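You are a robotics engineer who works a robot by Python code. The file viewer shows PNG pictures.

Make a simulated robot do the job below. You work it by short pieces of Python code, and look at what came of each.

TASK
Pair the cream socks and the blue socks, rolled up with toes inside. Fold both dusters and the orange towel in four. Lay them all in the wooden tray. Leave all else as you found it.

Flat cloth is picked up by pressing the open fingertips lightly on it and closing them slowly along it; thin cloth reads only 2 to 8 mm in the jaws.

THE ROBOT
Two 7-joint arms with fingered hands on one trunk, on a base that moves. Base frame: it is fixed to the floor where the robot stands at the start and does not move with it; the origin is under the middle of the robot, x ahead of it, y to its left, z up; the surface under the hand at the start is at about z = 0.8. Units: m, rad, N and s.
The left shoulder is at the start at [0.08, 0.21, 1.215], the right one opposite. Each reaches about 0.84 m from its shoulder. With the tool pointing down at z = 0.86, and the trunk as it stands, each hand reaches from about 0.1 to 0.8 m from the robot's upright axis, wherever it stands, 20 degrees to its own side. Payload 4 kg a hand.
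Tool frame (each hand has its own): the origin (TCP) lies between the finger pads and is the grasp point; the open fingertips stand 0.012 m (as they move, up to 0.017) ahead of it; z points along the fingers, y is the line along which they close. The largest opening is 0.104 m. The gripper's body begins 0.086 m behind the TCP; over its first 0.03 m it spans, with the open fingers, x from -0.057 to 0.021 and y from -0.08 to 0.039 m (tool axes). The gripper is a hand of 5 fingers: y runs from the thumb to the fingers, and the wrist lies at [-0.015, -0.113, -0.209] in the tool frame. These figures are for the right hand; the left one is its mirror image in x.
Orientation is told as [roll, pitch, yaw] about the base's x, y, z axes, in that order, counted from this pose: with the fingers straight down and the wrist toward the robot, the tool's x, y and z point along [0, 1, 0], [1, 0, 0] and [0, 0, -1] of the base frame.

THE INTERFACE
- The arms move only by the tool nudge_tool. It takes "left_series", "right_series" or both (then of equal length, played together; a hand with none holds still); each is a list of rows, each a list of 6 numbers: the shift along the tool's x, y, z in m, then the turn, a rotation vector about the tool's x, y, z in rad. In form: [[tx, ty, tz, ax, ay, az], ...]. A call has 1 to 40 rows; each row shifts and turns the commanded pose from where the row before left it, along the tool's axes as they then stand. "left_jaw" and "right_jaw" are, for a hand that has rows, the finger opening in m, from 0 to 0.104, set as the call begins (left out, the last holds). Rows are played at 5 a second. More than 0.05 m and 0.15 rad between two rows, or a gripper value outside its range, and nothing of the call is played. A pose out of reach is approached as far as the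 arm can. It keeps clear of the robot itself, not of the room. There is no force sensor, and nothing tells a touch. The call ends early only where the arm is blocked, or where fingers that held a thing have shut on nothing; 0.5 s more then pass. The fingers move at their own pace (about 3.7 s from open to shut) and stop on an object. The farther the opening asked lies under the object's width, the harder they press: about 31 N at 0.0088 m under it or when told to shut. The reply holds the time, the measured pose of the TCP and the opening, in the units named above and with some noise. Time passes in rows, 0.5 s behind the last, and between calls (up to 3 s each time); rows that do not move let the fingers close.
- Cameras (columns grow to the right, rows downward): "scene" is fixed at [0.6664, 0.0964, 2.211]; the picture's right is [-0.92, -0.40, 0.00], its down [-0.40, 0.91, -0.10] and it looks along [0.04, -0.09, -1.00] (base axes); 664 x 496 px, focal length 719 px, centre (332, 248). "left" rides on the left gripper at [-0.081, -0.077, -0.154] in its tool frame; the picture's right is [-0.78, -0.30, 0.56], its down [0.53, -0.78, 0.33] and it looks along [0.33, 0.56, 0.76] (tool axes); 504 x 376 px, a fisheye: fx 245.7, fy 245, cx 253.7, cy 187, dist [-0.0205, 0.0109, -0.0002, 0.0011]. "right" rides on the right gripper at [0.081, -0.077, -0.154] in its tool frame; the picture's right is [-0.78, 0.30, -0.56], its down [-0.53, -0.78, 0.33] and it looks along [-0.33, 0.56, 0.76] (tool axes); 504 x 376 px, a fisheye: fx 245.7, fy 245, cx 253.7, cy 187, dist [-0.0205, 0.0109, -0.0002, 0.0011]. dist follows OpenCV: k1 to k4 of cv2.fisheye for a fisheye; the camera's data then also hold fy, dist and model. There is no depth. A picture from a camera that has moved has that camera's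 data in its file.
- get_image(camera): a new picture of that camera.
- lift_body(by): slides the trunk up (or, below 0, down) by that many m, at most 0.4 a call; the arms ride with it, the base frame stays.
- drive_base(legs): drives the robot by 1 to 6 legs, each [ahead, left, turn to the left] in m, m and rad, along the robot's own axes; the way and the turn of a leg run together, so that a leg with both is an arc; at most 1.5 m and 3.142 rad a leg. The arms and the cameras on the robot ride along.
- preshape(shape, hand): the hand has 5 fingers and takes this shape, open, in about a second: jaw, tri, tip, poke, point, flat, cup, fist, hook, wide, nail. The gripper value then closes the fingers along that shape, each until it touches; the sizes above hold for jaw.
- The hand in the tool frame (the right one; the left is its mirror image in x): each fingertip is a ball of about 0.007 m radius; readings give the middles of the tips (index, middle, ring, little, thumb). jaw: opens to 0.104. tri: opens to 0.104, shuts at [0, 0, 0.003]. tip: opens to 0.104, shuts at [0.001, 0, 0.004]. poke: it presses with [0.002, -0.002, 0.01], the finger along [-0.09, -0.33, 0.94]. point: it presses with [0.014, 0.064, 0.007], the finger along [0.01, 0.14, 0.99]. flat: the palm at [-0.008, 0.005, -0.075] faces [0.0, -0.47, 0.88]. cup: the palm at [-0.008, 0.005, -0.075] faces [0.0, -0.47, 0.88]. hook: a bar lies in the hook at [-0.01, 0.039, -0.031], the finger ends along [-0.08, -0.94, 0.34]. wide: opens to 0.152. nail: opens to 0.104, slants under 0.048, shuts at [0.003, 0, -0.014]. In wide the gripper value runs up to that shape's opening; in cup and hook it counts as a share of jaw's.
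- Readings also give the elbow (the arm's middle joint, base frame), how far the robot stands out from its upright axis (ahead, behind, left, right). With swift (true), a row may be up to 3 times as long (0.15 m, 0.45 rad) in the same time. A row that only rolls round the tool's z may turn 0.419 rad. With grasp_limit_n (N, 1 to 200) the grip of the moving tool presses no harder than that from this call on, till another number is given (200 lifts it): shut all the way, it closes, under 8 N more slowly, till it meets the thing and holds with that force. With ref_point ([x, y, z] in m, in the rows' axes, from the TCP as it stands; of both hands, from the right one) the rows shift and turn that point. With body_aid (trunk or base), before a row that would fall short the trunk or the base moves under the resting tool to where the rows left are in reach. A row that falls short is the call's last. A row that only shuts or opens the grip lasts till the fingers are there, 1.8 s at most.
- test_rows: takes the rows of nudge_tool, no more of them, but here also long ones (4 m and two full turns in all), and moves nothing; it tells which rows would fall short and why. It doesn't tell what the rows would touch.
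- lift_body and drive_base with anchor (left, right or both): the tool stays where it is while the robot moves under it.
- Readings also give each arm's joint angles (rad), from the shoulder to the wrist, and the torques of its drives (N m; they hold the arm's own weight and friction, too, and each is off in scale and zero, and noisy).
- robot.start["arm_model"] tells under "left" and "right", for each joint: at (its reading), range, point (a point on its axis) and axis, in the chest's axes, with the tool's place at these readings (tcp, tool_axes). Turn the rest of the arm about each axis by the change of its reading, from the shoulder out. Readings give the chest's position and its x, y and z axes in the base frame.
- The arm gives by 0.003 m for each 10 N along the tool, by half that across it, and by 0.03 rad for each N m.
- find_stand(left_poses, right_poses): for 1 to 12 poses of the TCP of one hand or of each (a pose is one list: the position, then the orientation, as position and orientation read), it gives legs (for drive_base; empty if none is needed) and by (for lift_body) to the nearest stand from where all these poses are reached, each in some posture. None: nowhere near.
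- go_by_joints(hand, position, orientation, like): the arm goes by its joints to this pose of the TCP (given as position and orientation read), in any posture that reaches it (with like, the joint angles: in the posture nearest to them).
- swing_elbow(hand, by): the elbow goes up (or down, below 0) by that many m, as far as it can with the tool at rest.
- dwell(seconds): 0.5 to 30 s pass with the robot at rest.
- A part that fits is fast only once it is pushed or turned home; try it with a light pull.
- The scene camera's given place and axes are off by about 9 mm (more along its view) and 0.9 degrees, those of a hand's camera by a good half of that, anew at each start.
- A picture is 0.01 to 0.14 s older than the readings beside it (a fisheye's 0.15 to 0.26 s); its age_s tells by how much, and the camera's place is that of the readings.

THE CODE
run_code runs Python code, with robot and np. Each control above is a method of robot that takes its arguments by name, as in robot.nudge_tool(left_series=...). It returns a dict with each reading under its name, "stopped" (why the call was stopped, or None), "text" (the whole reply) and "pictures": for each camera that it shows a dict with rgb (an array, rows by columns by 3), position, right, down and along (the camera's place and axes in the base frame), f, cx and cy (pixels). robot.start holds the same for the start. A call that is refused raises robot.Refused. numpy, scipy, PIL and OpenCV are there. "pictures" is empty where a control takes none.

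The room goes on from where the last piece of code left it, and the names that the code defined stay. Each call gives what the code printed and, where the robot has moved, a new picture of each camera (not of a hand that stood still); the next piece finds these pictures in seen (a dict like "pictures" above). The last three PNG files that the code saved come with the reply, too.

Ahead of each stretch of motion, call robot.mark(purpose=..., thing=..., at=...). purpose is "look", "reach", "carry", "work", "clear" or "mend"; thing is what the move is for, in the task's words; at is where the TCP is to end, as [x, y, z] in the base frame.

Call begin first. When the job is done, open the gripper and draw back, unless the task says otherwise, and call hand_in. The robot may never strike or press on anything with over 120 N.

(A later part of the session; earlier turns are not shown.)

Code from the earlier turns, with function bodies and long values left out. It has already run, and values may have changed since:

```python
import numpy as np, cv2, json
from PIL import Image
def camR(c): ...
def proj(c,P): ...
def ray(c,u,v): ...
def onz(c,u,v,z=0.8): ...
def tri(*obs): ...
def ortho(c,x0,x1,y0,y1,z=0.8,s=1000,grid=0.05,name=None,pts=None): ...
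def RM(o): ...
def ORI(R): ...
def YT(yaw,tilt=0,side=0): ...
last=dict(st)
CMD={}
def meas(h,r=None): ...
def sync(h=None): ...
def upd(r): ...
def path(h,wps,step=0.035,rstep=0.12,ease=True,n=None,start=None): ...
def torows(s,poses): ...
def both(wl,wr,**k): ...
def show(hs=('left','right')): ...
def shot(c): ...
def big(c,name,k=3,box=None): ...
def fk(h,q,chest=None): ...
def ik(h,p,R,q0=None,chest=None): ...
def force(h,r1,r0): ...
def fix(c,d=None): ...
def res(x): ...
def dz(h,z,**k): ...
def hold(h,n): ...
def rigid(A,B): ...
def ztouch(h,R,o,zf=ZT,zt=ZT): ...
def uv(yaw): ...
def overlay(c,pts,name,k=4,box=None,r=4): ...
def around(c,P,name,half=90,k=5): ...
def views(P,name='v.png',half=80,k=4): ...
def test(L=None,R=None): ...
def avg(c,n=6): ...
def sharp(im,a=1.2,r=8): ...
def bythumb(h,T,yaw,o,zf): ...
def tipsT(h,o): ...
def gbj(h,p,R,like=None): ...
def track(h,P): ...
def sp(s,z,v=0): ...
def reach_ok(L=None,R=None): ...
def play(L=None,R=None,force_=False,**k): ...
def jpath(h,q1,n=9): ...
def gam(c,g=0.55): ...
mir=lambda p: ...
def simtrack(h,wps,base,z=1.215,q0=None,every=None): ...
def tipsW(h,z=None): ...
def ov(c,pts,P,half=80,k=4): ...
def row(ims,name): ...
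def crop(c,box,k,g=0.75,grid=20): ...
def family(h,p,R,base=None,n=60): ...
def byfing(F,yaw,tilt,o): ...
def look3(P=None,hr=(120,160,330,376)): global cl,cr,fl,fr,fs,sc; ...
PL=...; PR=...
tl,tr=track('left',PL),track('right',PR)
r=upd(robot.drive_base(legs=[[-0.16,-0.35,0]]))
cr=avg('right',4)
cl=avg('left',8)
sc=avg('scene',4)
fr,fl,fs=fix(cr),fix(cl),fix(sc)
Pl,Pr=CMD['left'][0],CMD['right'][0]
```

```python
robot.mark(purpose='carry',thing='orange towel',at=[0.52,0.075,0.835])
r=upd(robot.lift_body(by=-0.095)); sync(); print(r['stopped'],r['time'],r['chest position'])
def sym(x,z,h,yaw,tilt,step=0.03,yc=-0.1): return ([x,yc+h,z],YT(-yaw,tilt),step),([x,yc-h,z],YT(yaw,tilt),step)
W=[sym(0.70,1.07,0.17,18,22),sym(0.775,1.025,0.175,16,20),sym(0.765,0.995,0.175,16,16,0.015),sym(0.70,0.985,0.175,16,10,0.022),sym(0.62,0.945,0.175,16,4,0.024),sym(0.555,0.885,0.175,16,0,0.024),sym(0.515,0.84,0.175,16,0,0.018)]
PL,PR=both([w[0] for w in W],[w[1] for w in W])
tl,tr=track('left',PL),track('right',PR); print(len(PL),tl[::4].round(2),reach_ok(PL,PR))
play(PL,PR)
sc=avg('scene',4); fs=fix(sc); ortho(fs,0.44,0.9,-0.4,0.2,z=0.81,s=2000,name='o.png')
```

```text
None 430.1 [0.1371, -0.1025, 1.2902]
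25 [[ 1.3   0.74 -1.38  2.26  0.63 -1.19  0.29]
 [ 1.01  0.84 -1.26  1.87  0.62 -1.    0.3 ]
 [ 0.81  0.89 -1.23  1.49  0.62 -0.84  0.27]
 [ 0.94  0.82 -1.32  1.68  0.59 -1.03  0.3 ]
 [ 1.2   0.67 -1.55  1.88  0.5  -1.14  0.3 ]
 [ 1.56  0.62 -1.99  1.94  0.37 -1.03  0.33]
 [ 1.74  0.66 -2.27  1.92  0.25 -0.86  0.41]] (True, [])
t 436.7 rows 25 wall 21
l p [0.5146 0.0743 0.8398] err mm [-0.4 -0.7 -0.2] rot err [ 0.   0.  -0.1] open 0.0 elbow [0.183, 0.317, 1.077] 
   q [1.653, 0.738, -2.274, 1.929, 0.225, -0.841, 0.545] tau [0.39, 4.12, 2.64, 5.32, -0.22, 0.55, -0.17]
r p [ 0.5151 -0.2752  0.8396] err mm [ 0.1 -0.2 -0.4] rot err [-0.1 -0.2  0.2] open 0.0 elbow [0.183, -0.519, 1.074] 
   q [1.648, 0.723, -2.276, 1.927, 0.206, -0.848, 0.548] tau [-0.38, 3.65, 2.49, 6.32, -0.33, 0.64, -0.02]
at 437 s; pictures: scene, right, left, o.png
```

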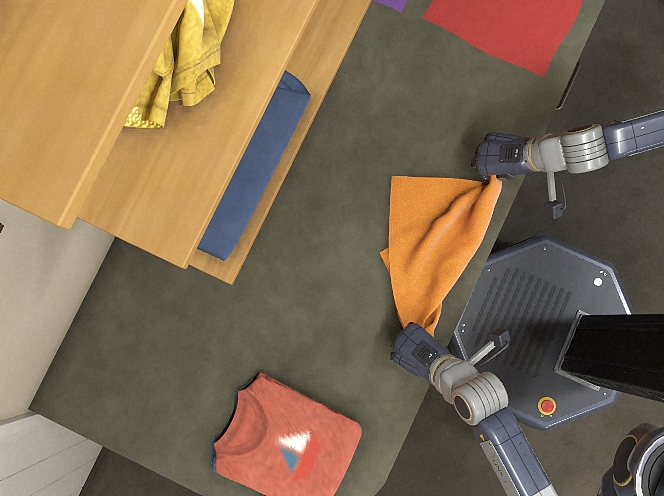

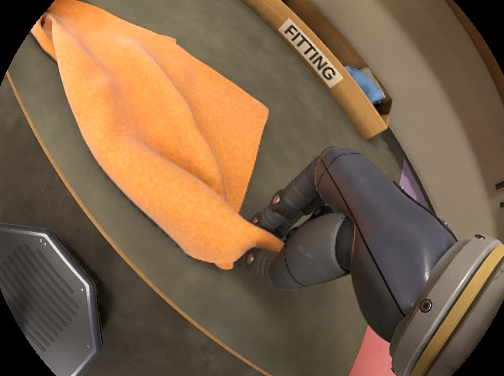

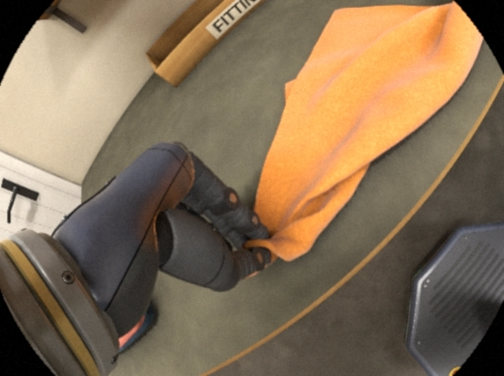

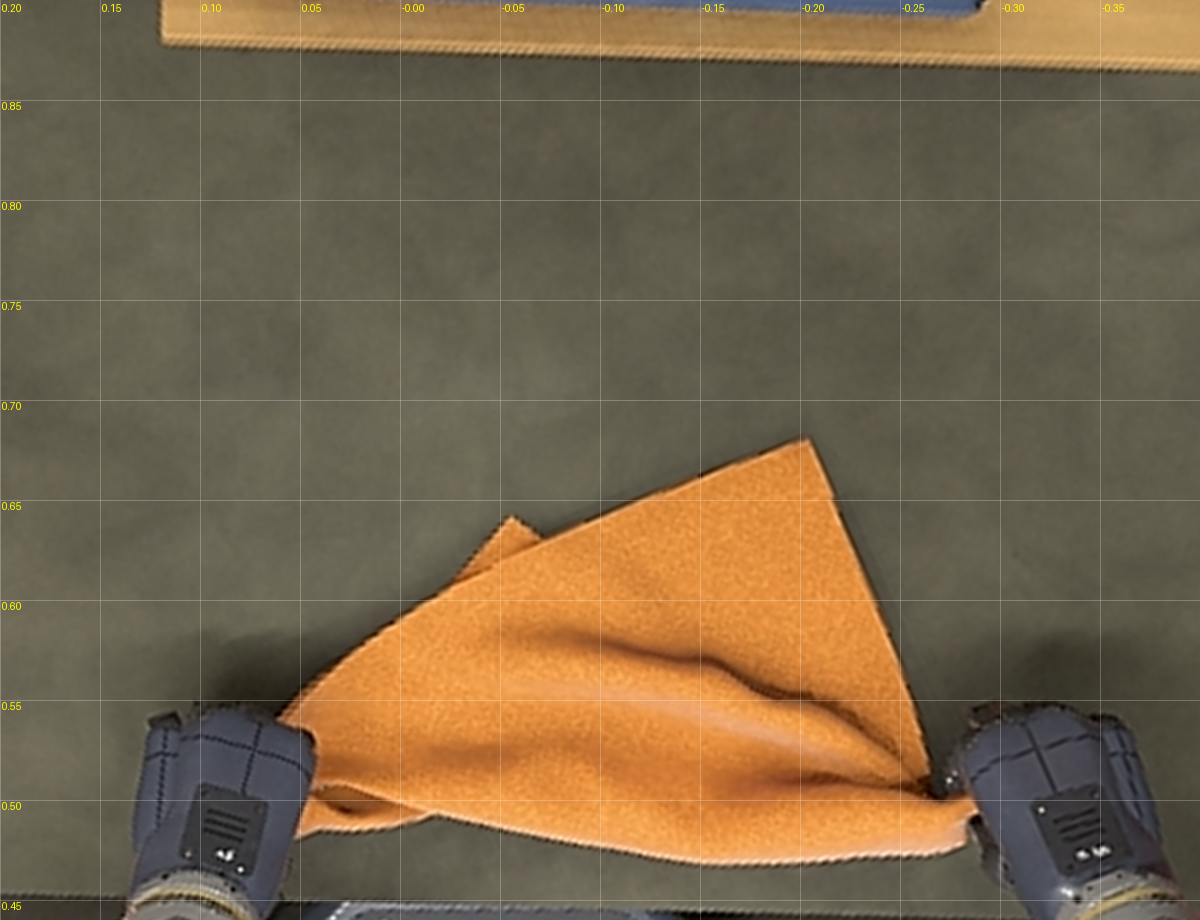

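```python
robot.mark(purpose='reach',thing='corner of the orange towel',at=[0.655,-0.187,0.812])
pr,Rr=byfing([0.680,-0.1755,0.8068],24,-4,0.042)
P=path('right',[([0.515,-0.278,0.838],YT(16,0),0.0008),([0.52,-0.285,0.875],YT(16,0),0.012),(pr+[-0.02,-0.02,0.06],Rr,0.03),(pr+[0,0,0.02],Rr,0.02),(pr,Rr,0.007)],ease=False)
print(len(P),reach_ok(R=P)); play(R=P,rj=0.043)
cr=avg('right',2); a=[crop(cr,(150,150,330,330),4,g=0.9)]
f,v=uv(24); P=path('right',[([*(pr[:2]-0.006*f),pr[2]],Rr)],n=8,ease=False)
play(R=P+[P[-1]]*2,rj=0,grasp_limit_n=10); print(last['right_fingertips'])
cr=avg('right',2); a+=[crop(cr,(150,150,330,330),4,g=0.9)]; row(a,'v.png')
```

```text
18 (True, [])
t 440.7 rows 18 wall 13
r p [ 0.6559 -0.1863  0.814 ] err mm [1.2 0.4 1.3] rot err [ 0.1 -0.4  0. ] open 0.0425 elbow [0.361, -0.454, 1.07] 
   q [0.67, 0.74, -1.585, 1.34, 0.51, -0.85, 0.445] tau [0.39, 8.07, 2.34, 3.79, -0.22, 0.32, -0.09]
t 444.7 rows 10 wall 20
r p [ 0.6514 -0.188   0.8139] err mm [2.1 1.2 1.2] rot err [-0.  0.  0.] open 0.0 elbow [0.357, -0.456, 1.069] 
   q [0.688, 0.735, -1.593, 1.358, 0.508, -0.859, 0.442] tau [-0.11, 8.24, 2.21, 3.62, -0.19, -0.06, -0.13]
[[0.0074, 0.005, 0.004], [-0.0106, 0.004, 0.0042], [-0.0271, -0.0002, -0.0003], [-0.0434, 0.002, -0.0118], [-0.0008, -0.0135, 0.0036]]
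at 445 s; pictures: scene, right, v.png
```

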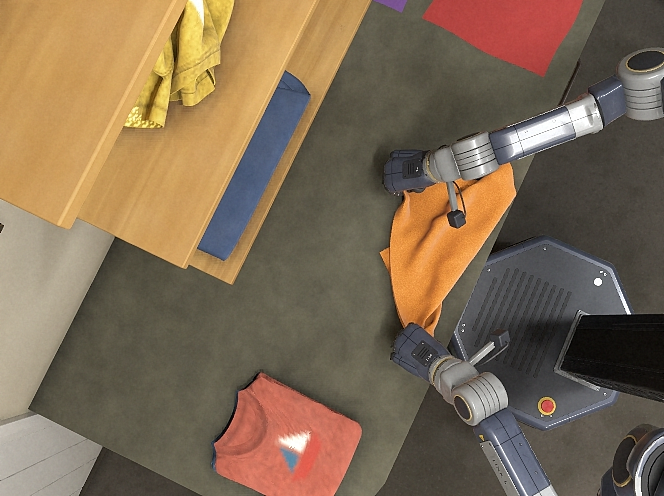

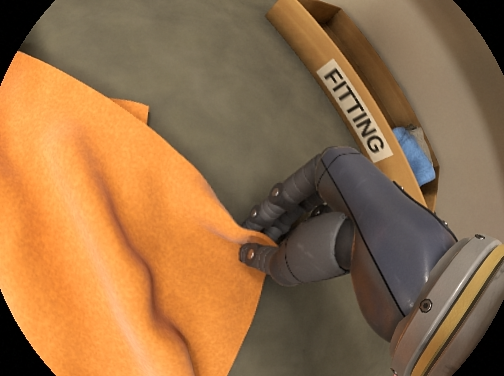

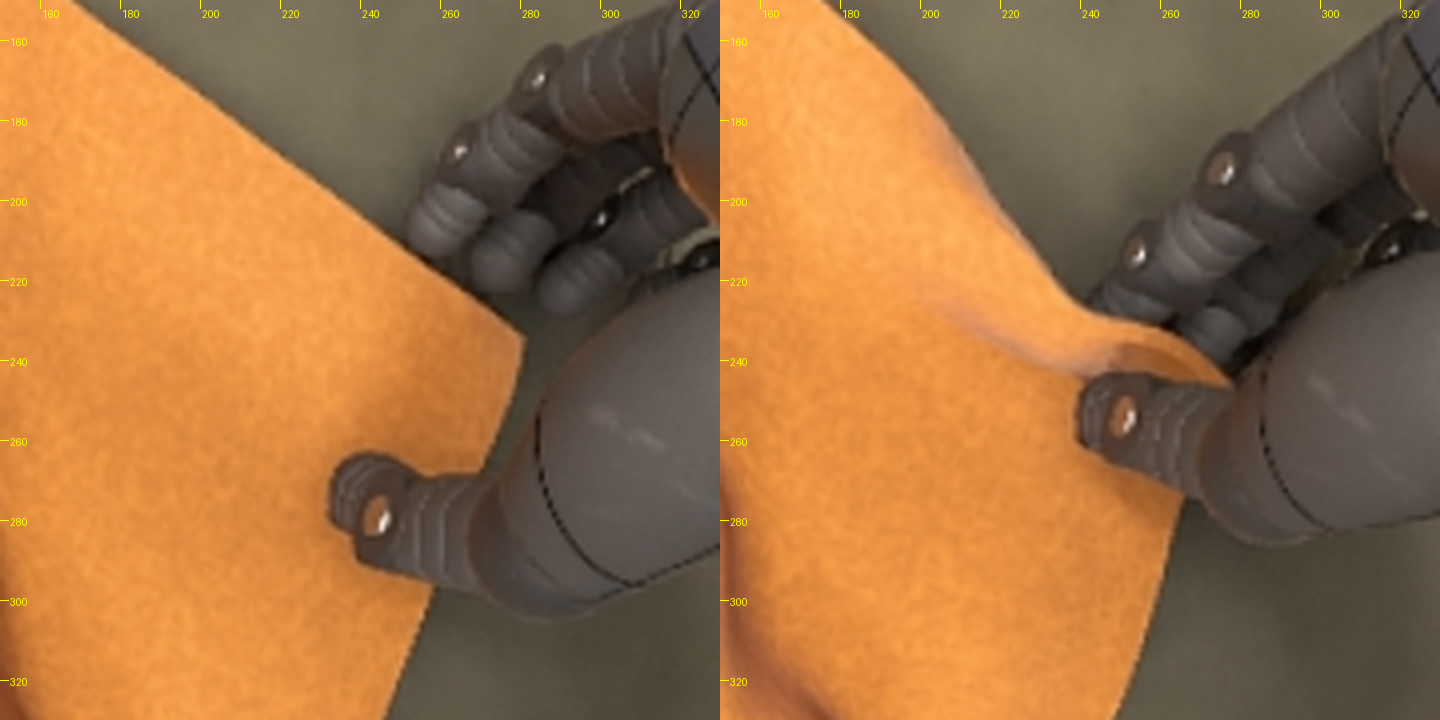

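```python
robot.mark(purpose='carry',thing='orange towel',at=[0.73,0.048,1.12])
PL,PR=both([([0.535,0.066,0.87],YT(-14,3),0.02),([0.63,0.052,0.97],YT(-10,12),0.028),([0.71,0.048,1.07],YT(-8,20),0.028),([0.73,0.048,1.125],YT(-8,24),0.02)],
           [([0.652,-0.195,0.86],YT(22,0),0.02),([0.675,-0.235,0.965],YT(14,12),0.028),([0.715,-0.247,1.07],YT(8,20),0.028),([0.73,-0.247,1.125],YT(8,24),0.02)])
print(len(PL),[round(float(np.linalg.norm(a[0]-b[0])),3) for a,b in zip(PL,PR)],reach_ok(PL,PR))
play(PL,PR); print(last['left_fingertips'],last['right_fingertips'])
```

```text
17 [0.295, 0.29, 0.284, 0.279, 0.278, 0.281, 0.286, 0.29, 0.291, 0.292, 0.294, 0.295, 0.295, 0.295, 0.295, 0.295, 0.295] (True, [])
t 448.6 rows 17 wall 16
l p [0.7302 0.0478 1.1241] err mm [ 0.2 -0.2 -0.9] rot err [-0.1  0.  -0.1] open 0.0 elbow [0.38, 0.297, 1.125] 
   q [0.78, 1.012, -1.182, 1.855, 0.426, -1.187, 0.667] tau [0.24, 10.46, 4.3, 2.9, -0.54, 0.74, -0.17]
r p [ 0.7312 -0.2469  1.1242] err mm [ 1.2  0.1 -0.8] rot err [-0.2 -0.   0.1] open 0.0 elbow [0.385, -0.504, 1.133] 
   q [0.768, 1.042, -1.21, 1.848, 0.422, -1.182, 0.707] tau [-0.52, 11.5, 4.81, 2.9, -0.87, 0.91, 0.0]
[[-0.0067, -0.0027, 0.0016], [0.0107, -0.0019, 0.0038], [0.0278, 0.0007, 0.0013], [0.0427, 0.0021, -0.0119], [-0.0015, -0.0175, 0.0032]] [[0.0065, 0.005, 0.0054], [-0.0113, 0.0045, 0.0046], [-0.0271, -0.0002, -0.0003], [-0.0434, 0.002, -0.0118], [0.0005, -0.0121, 0.0041]]
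at 449 s; pictures: scene, right, left
```

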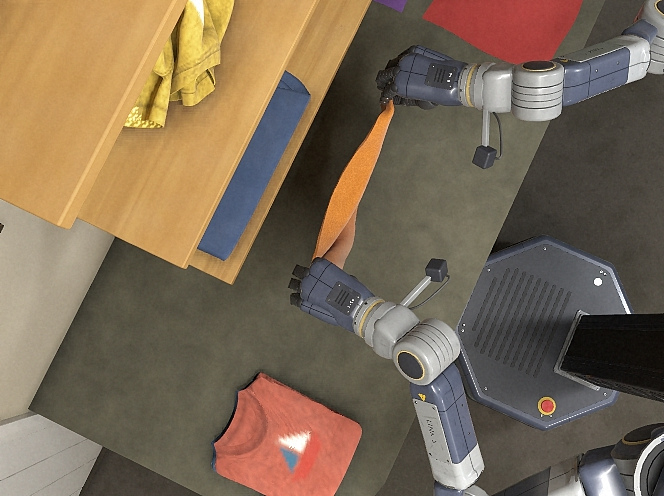

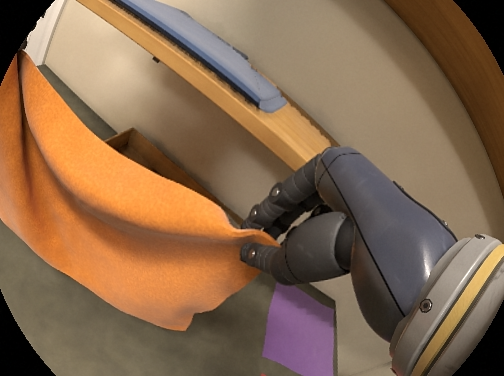

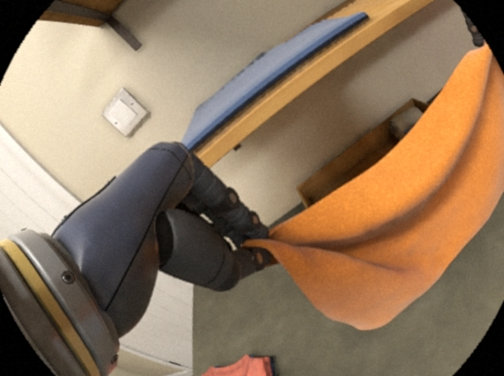

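```python
cr=avg('right',4); cl=avg('left',8); sc=avg('scene',4); fr,fl,fs=fix(cr),fix(cl),fix(sc)
crop(cr,(0,40,300,345),4,g=1.0).save('b.png'); crop(cl,(230,30,504,345),4,g=1.0).save('a.png'); crop(sc,(290,80,420,300),5,g=1.0).save('c.png')
```

```text
at 452 s; pictures: b.png, a.png, c.png
```

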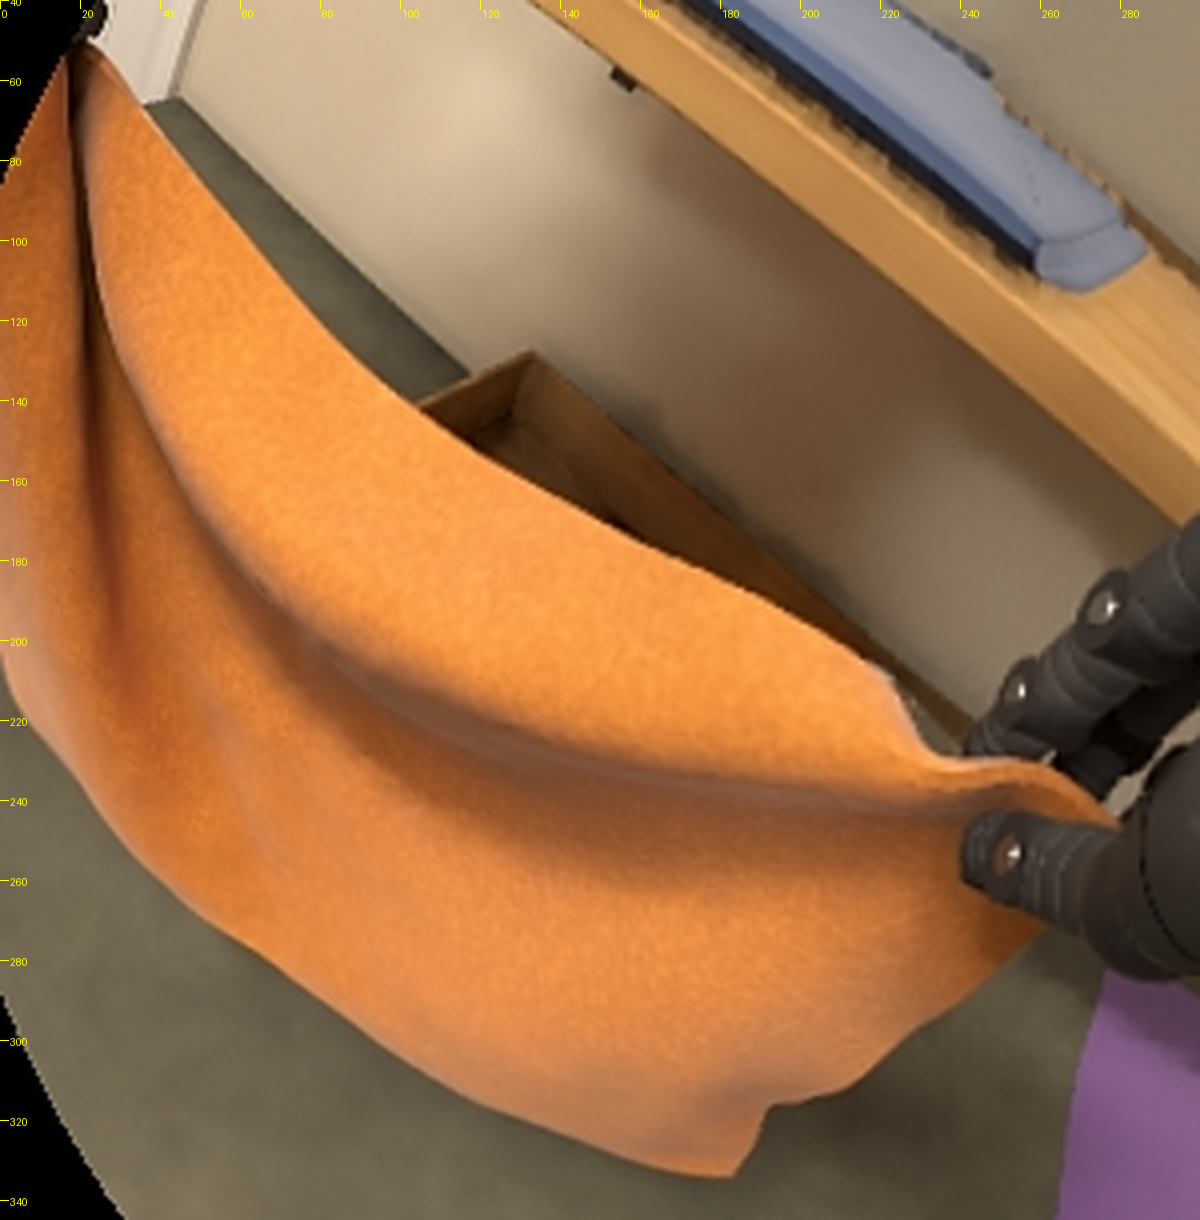

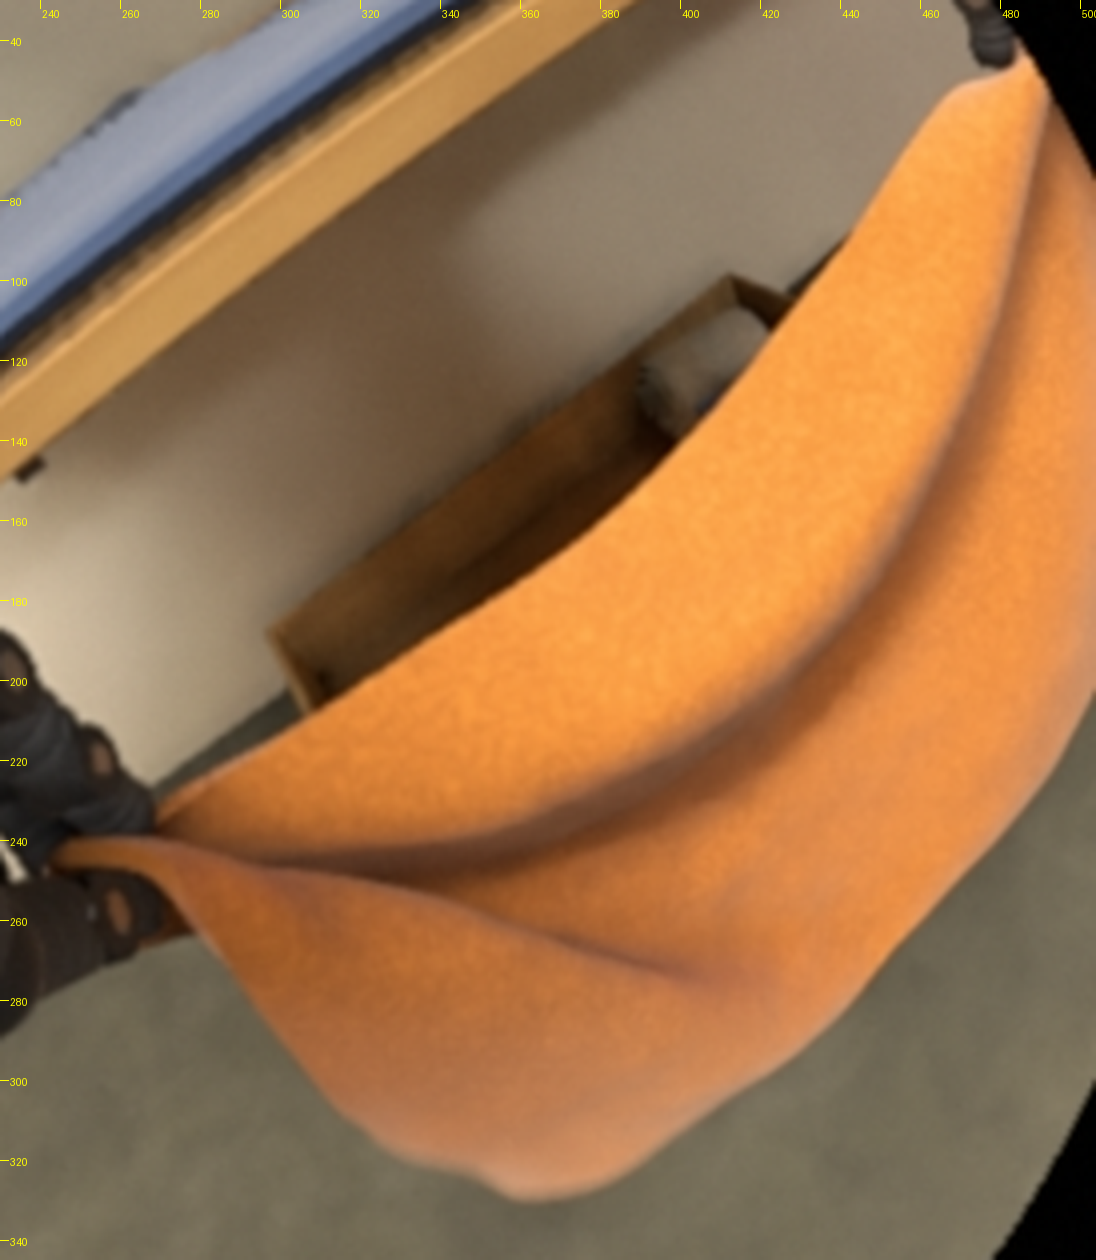

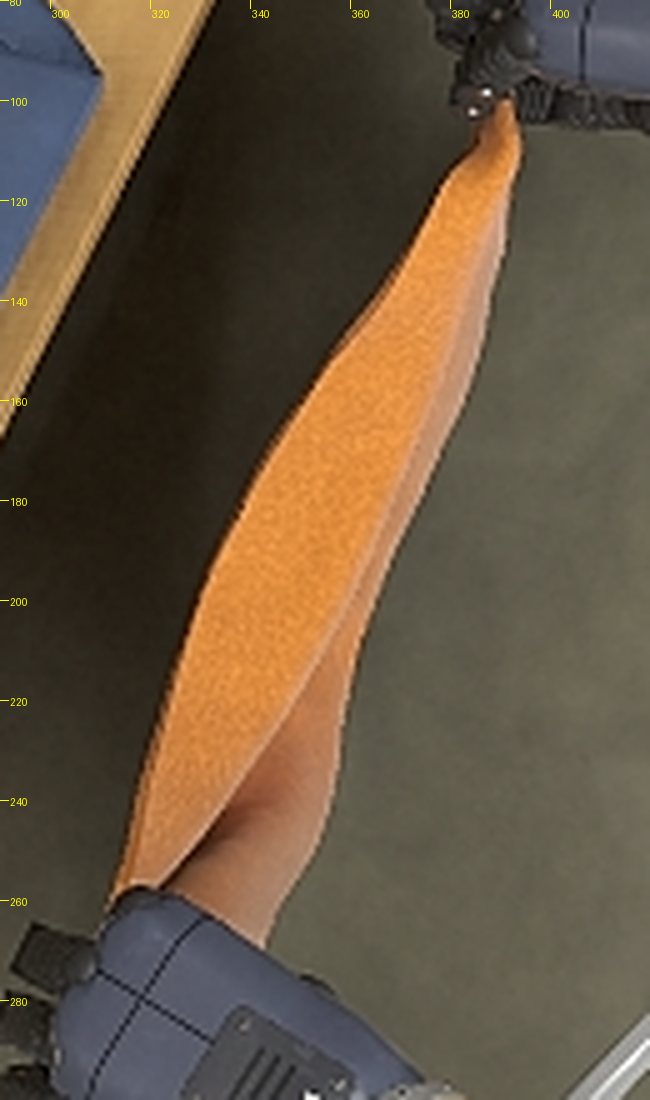

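```python
def onx(c,u,v,x):
    d=ray(c,u,v); p=np.array(c['position']); return p+d*(x-p[0])/d[0]
for x in (0.70,0.72,0.74): print(x,onx(fr,183,334,x).round(3),onx(fl,362,330,x).round(3),onx(fr,70,282,x).round(3))
print('top hem mid',tri((fs,333,190),(fl,378,161)), 'fold mid',tri((fs,357,200),(fl,415,208)))
robot.mark(purpose='carry',thing='orange towel',at=[0.555,0.055,0.85])
W=[sym(0.775,1.085,0.153,6,22,0.02),sym(0.78,1.045,0.155,6,20,0.015),sym(0.72,1.015,0.155,6,14,0.022),sym(0.635,0.955,0.155,6,6,0.024),sym(0.575,0.89,0.155,6,0,0.024),sym(0.54,0.85,0.155,6,0,0.018)]
PL,PR=both([w[0] for w in W],[w[1] for w in W])
tl,tr=track('left',PL),track('right',PR); print(len(PL),tl[::4].round(2),reach_ok(PL,PR))
```

```text
0.7 [ 0.7   -0.279  0.958] [0.7   0.048 0.891] [ 0.7   -0.125  0.876]
0.72 [ 0.72  -0.296  0.909] [0.72  0.059 0.83 ] [ 0.72  -0.114  0.812]
0.74 [ 0.74  -0.313  0.861] [0.74 0.07 0.77] [ 0.74  -0.103  0.749]
top hem mid (array([ 0.75583525, -0.08100894,  1.08045964]), [array([-2.4,  3.4]), array([ 5.3, -4.2])]) fold mid (array([ 0.71691513, -0.08631712,  1.03809391]), [array([-3.3,  4.4]), array([ 7.5, -5.4])])
22 [[ 0.77  1.02 -1.18  1.81  0.43 -1.17  0.66]
 [ 0.7   0.99 -1.21  1.6   0.39 -1.04  0.66]
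 [ 0.77  0.9  -1.28  1.67  0.37 -1.09  0.65]
 [ 0.96  0.74 -1.46  1.85  0.32 -1.2   0.64]
 [ 1.23  0.62 -1.77  1.91  0.22 -1.18  0.64]
 [ 1.47  0.62 -2.13  1.91  0.09 -1.04  0.76]] (True, [])
at 452 s; pictures: scene
```

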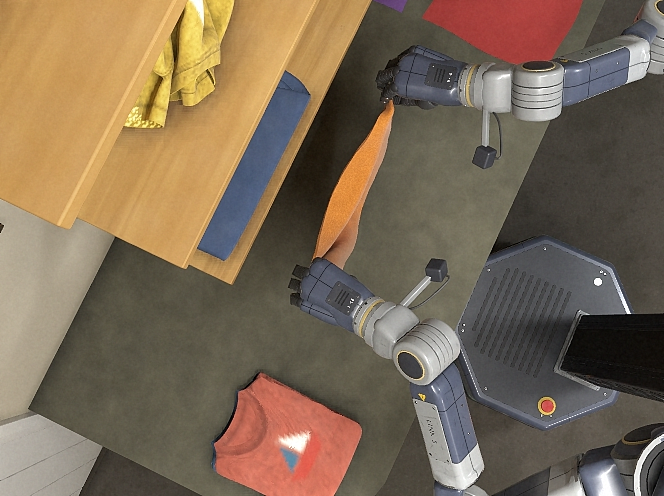

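```python
W=[sym(0.765,1.09,0.155,6,22,0.02),sym(0.775,1.05,0.157,6,20,0.015),sym(0.72,1.02,0.158,6,14,0.022),sym(0.635,0.96,0.158,6,6,0.024),sym(0.575,0.895,0.158,6,0,0.024),sym(0.535,0.85,0.158,6,0,0.018)]
PL,PR=both([w[0] for w in W],[w[1] for w in W])
play(PL,PR)
sc=avg('scene',4); fs=fix(sc); ortho(fs,0.44,0.9,-0.4,0.2,z=0.806,s=2000,name='o.png')
```

```text
t 457.1 rows 22 wall 16
l p [0.5348 0.0578 0.8494] err mm [-0.2 -0.2 -0.6] rot err [-0.3  0.1 -0. ] open 0.0 elbow [0.2, 0.288, 1.05] 
   q [1.564, 0.607, -2.19, 1.922, 0.075, -1.025, 0.728] tau [0.15, 4.01, 2.59, 5.24, -0.35, 0.37, -0.21]
r p [ 0.536  -0.2584  0.8494] err mm [ 1.  -0.4 -0.6] rot err [-0.   0.2 -0.1] open 0.0 elbow [0.213, -0.499, 1.054] 
   q [1.492, 0.628, -2.173, 1.916, 0.066, -1.04, 0.785] tau [-0.14, 3.71, 2.07, 6.01, -0.63, 0.54, -0.01]
at 457 s; pictures: scene, right, left, o.png
```

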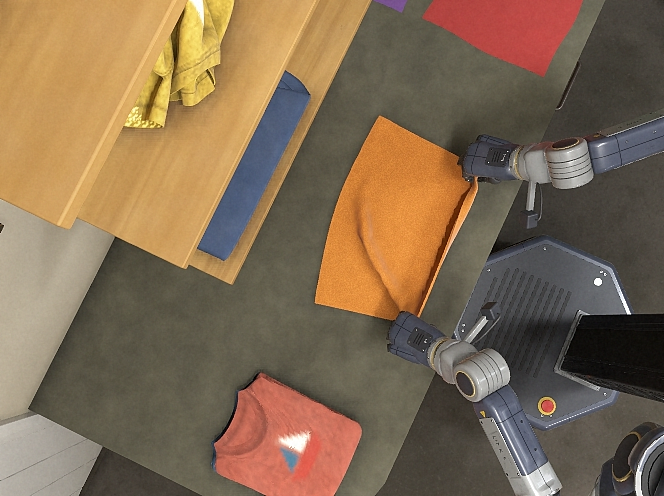

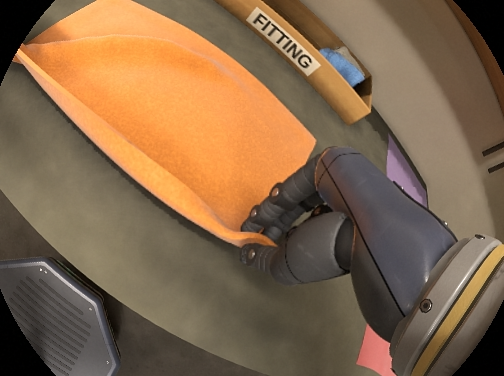

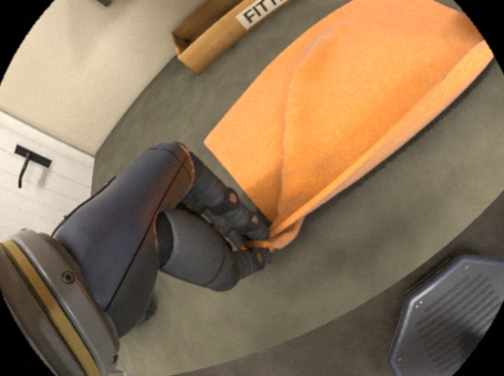

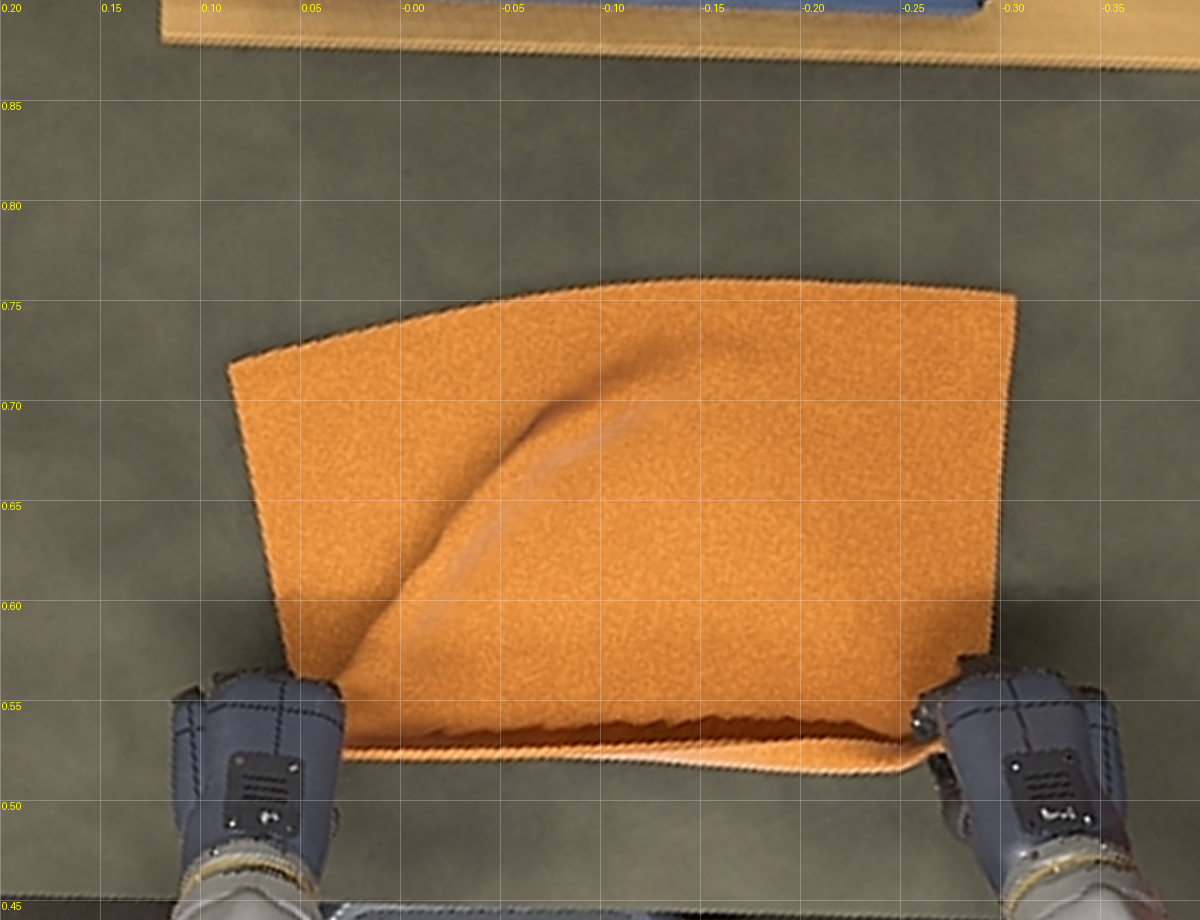

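```python
robot.mark(purpose='work',thing='orange towel',at=[0.51,0.082,0.865])
PL,PR=both([([0.528,0.073,0.865],YT(0,0)),([0.505,0.082,0.865],YT(4,0))],[([0.532,-0.259,0.865],YT(4,0)),([0.525,-0.259,0.865],YT(2,0))],step=0.008)
print(track('left',PL)[-1].round(2)); play(PL,PR); print(last['left_fingertips'],last['right_fingertips'])
sc=avg('scene',4); fs=fix(sc); ortho(fs,0.44,0.9,-0.4,0.2,z=0.806,s=2000,name='o.png')
```

```text
[ 1.72  0.65 -2.34  2.04 -0.04 -1.13  0.91]
t 459.2 rows 8 wall 8
l p [0.5052 0.0818 0.8646] err mm [ 0.2 -0.2 -0.4] rot err [0.2 0.1 0.1] open 0.0 elbow [0.205, 0.325, 1.083] 
   q [1.552, 0.763, -2.314, 2.046, -0.031, -1.14, 1.094] tau [0.34, 4.73, 2.9, 4.41, -0.65, -0.04, -0.26]
r p [ 0.5261 -0.2589  0.8643] err mm [ 1.1  0.1 -0.7] rot err [-0.   0.1 -0.1] open 0.0 elbow [0.206, -0.495, 1.052] 
   q [1.531, 0.613, -2.208, 1.983, 0.01, -1.127, 0.852] tau [-0.18, 3.5, 2.49, 5.48, -0.82, 0.24, -0.01]
[[-0.0071, -0.0042, 0.0022], [0.0112, -0.0032, 0.0025], [0.0278, 0.0007, 0.0013], [0.0427, 0.0021, -0.0119], [0.0003, -0.0176, 0.0029]] [[0.0071, 0.0048, 0.0035], [-0.0118, 0.005, 0.0044], [-0.0271, -0.0002, -0.0003], [-0.0434, 0.002, -0.0118], [-0.001, -0.0129, 0.0045]]
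at 459 s; pictures: scene, right, left, o.png
```

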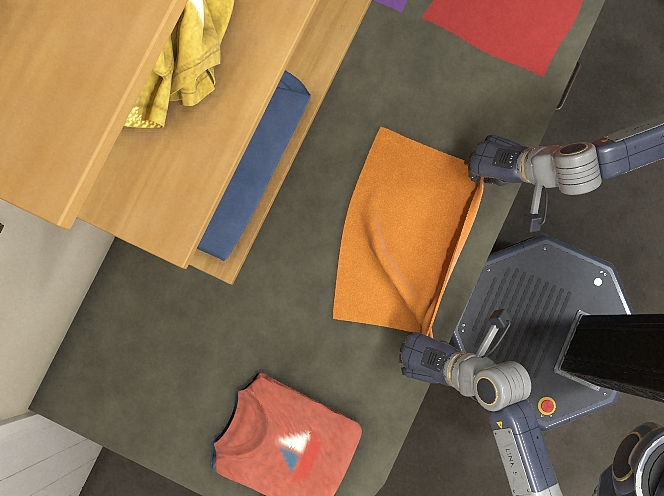

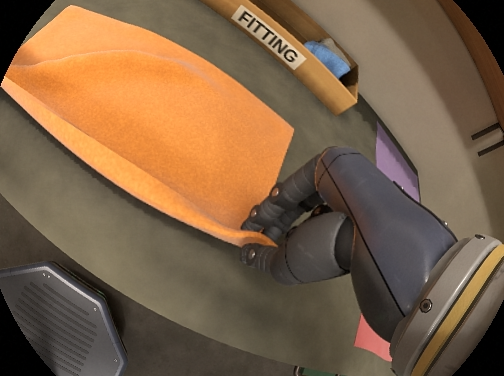

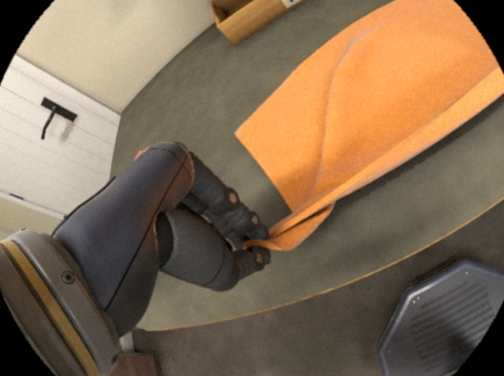

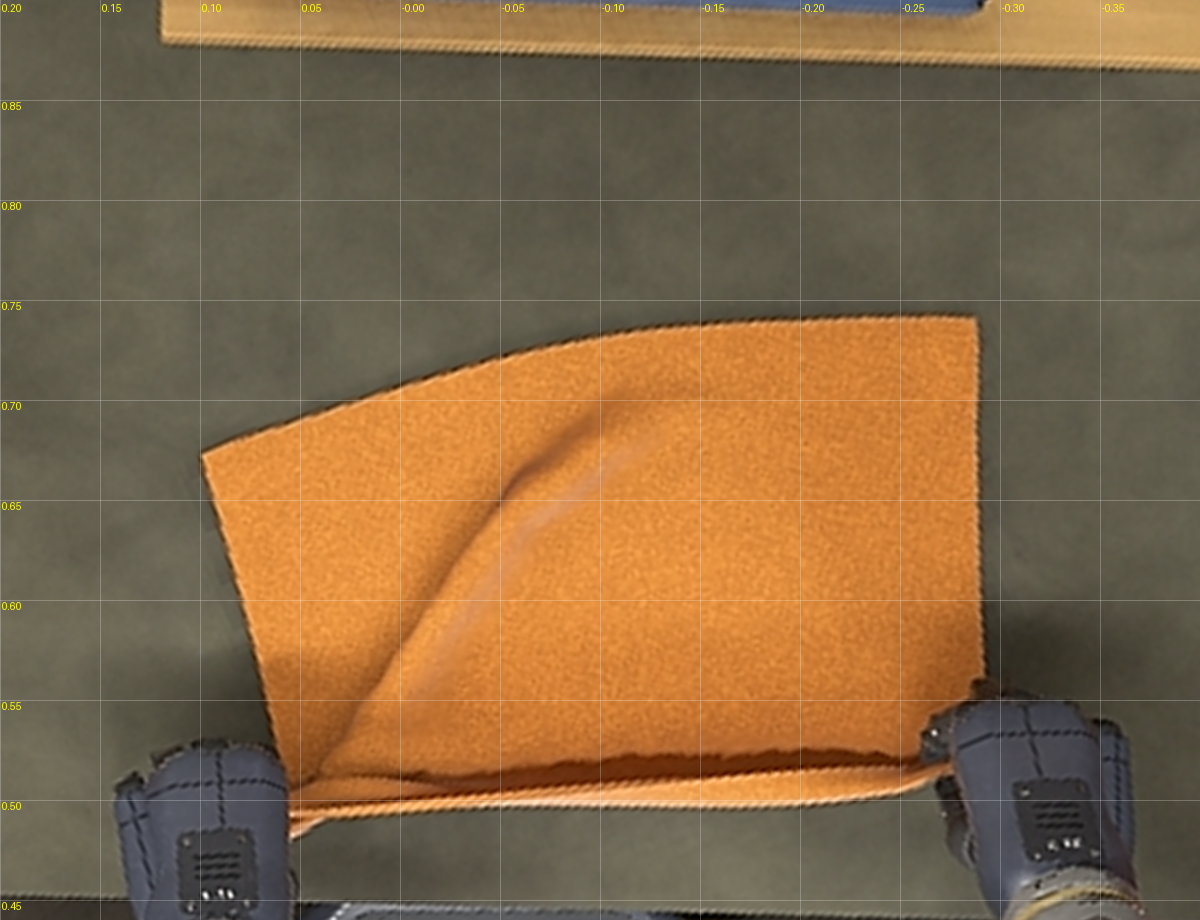

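```python
cr=avg('right',3); cl=avg('left',6); sc=avg('scene',4); fl,fr,fs=fix(cl),fix(cr),fix(sc)
ortho(fs,0.40,1.0,-0.60,0.35,z=0.803,s=1100,name='a.png')
row([Image.fromarray(np.uint8(cl['rgb'])).resize((1008,752),Image.BICUBIC),Image.fromarray(np.uint8(cr['rgb'])).resize((1008,752),Image.BICUBIC)],'b.png')
Image.fromarray(np.uint8(sc['rgb'])).resize((1328,992),Image.BICUBIC).save('c.png')
```

```text
at 459 s; pictures: a.png, c.png
```

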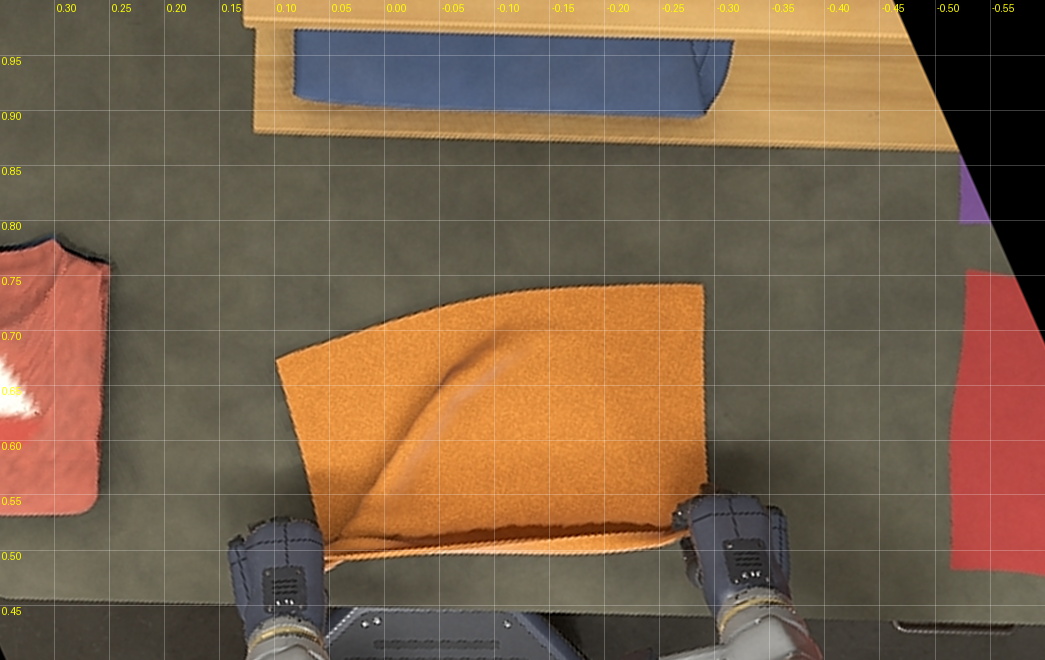

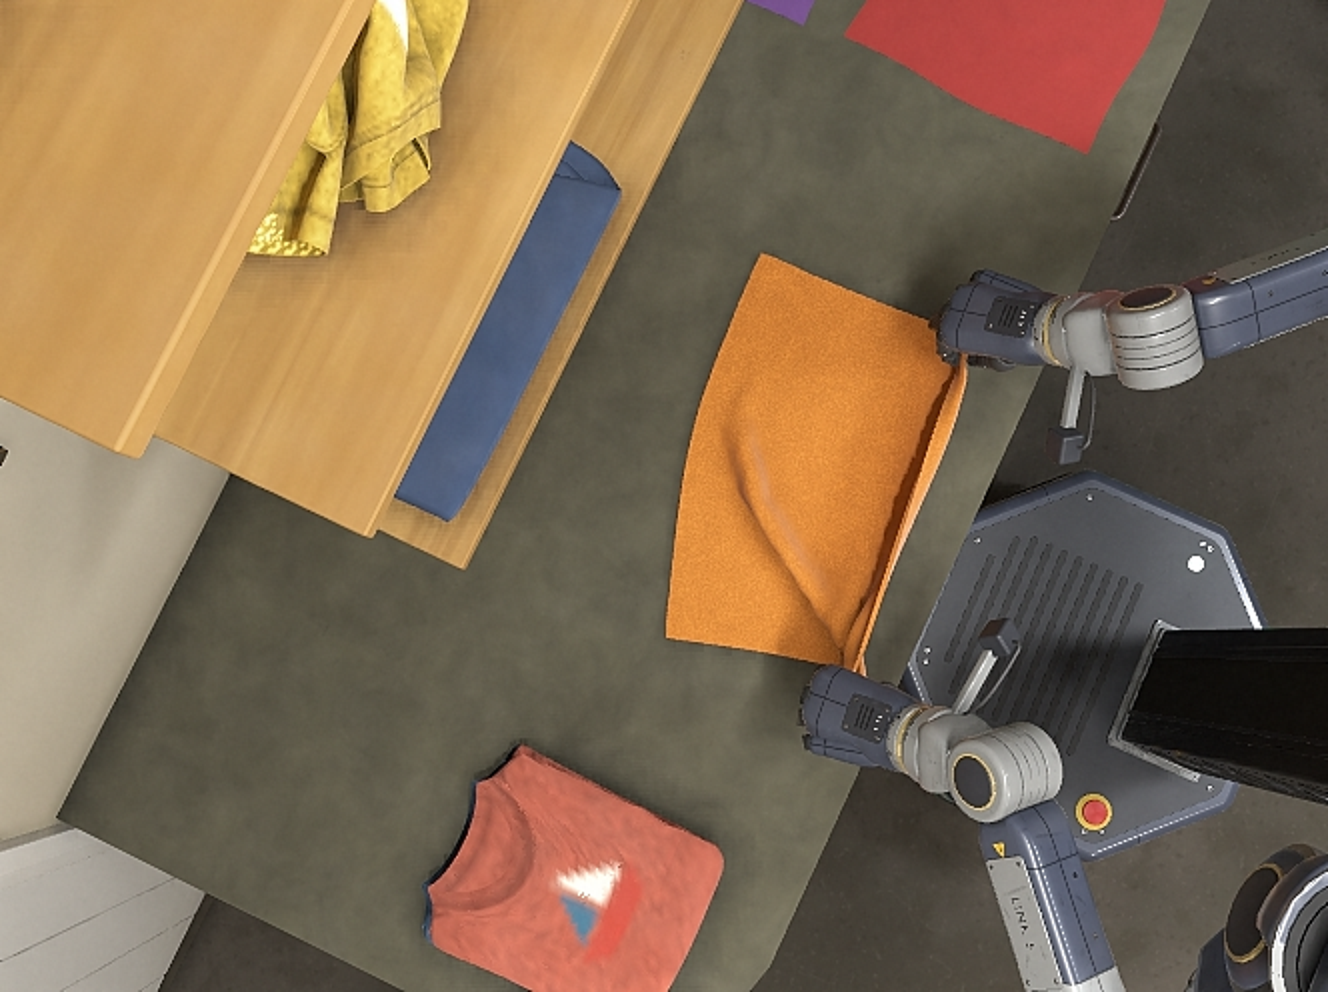

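```python
Image.fromarray(np.uint8(cl['rgb'])).resize((1008,752),Image.BICUBIC).save('l.png')
Image.fromarray(np.uint8(cr['rgb'])).resize((1008,752),Image.BICUBIC).save('r.png')
```

```text
at 459 s; pictures: l.png, r.png
```

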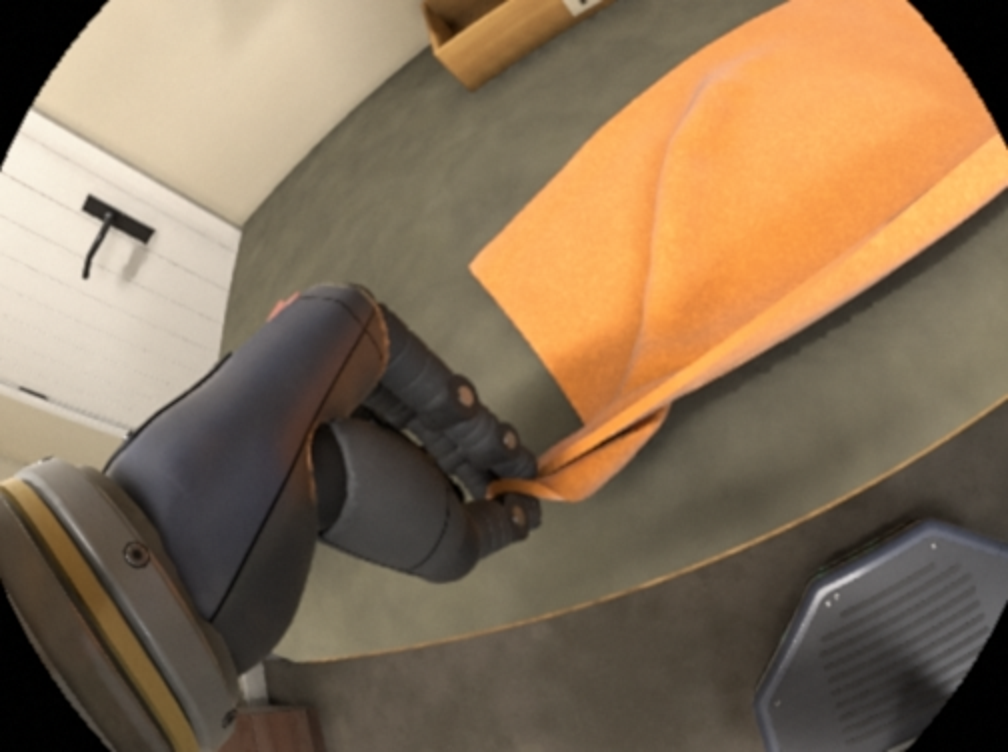

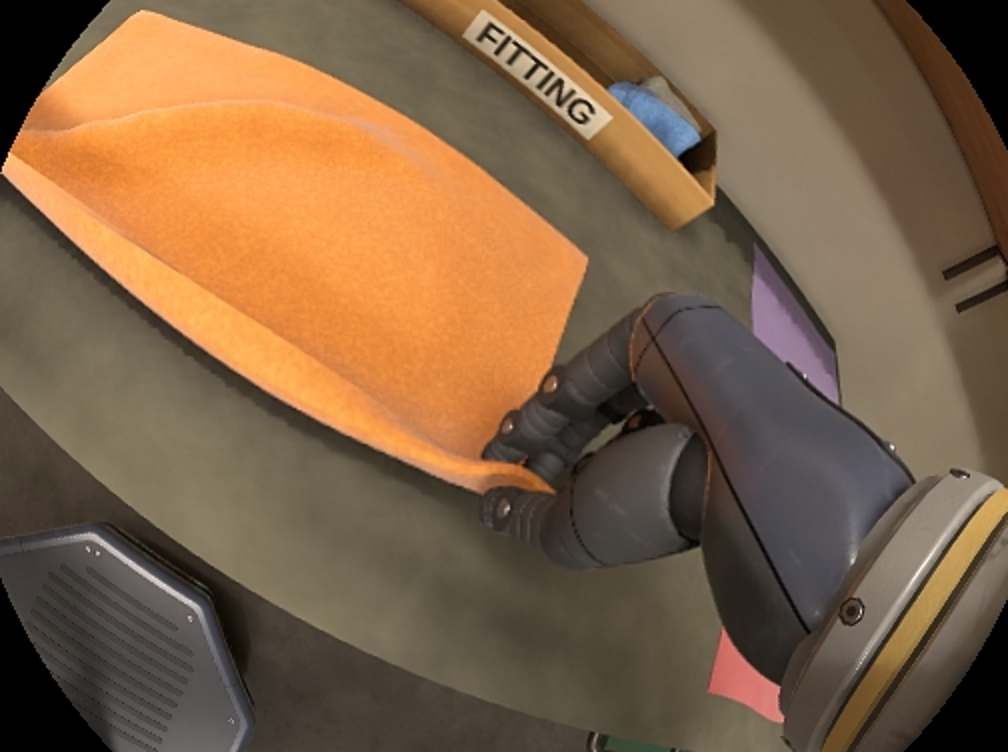

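```python
base=last['robot x, y, heading'][:2]
print(CMD['left'][0],CMD['right'][0])
simtrack('left',[([0.482,0.084,0.848],YT(4,-4)),([0.478,0.10,0.90],YT(4,-4)),([0.66,0.08,0.87],YT(20,-4)),([0.66,0.07,0.812],YT(20,-4))],base,z=1.29)
simtrack('right',[([0.487,-0.259,0.828],YT(2,-4)),([0.48,-0.265,0.89],YT(2,-4)),([0.72,-0.26,0.87],YT(0,-4)),([0.72,-0.26,0.812],YT(0,-4))],base,z=1.29)
```

```text
[0.505 0.082 0.865] [ 0.525 -0.259  0.865]
l [0.482 0.084 0.848] [ 1.57  0.78 -2.37  2.03  0.01 -1.13  1.1 ] 0.0 elbow [0.2  0.33 1.09] wrist [0.38 0.09 1.06]
l [0.478 0.1   0.9  ] [ 1.59  0.87 -2.26  2.19  0.14 -1.23  1.04] 0.0 elbow [0.2  0.35 1.11] wrist [0.38 0.11 1.12]
l [0.66 0.08 0.87] [ 0.79  0.77 -1.54  1.53  0.25 -1.3   1.16] 0.0 elbow [0.35 0.27 1.08] wrist [0.56 0.06 1.09]
l [0.66  0.07  0.812] [ 0.74  0.7  -1.58  1.37  0.17 -1.16  1.21] 0.0 elbow [0.34 0.25 1.06] wrist [0.56 0.05 1.03]
r [ 0.487 -0.259  0.828] [ 1.61  0.66 -2.38  1.95 -0.02 -1.08  0.94] 0.0 elbow [ 0.19 -0.51  1.06] wrist [ 0.39 -0.28  1.04]
r [ 0.48  -0.265  0.89 ] [ 1.6   0.7  -2.29  2.15  0.08 -1.25  0.88] 0.0 elbow [ 0.19 -0.51  1.07] wrist [ 0.38 -0.28  1.11]
r [ 0.72 -0.26  0.87] [ 0.63  0.85 -1.4   1.28  0.47 -1.05  0.72] 0.0 elbow [ 0.38 -0.46  1.09] wrist [ 0.62 -0.28  1.09]
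r [ 0.72  -0.26   0.812] [ 0.59  0.79 -1.42  1.13  0.42 -0.9   0.73] 0.0 elbow [ 0.38 -0.45  1.08] wrist [ 0.62 -0.28  1.03]
at 459 s; pictures: none, as the robot has not moved
```

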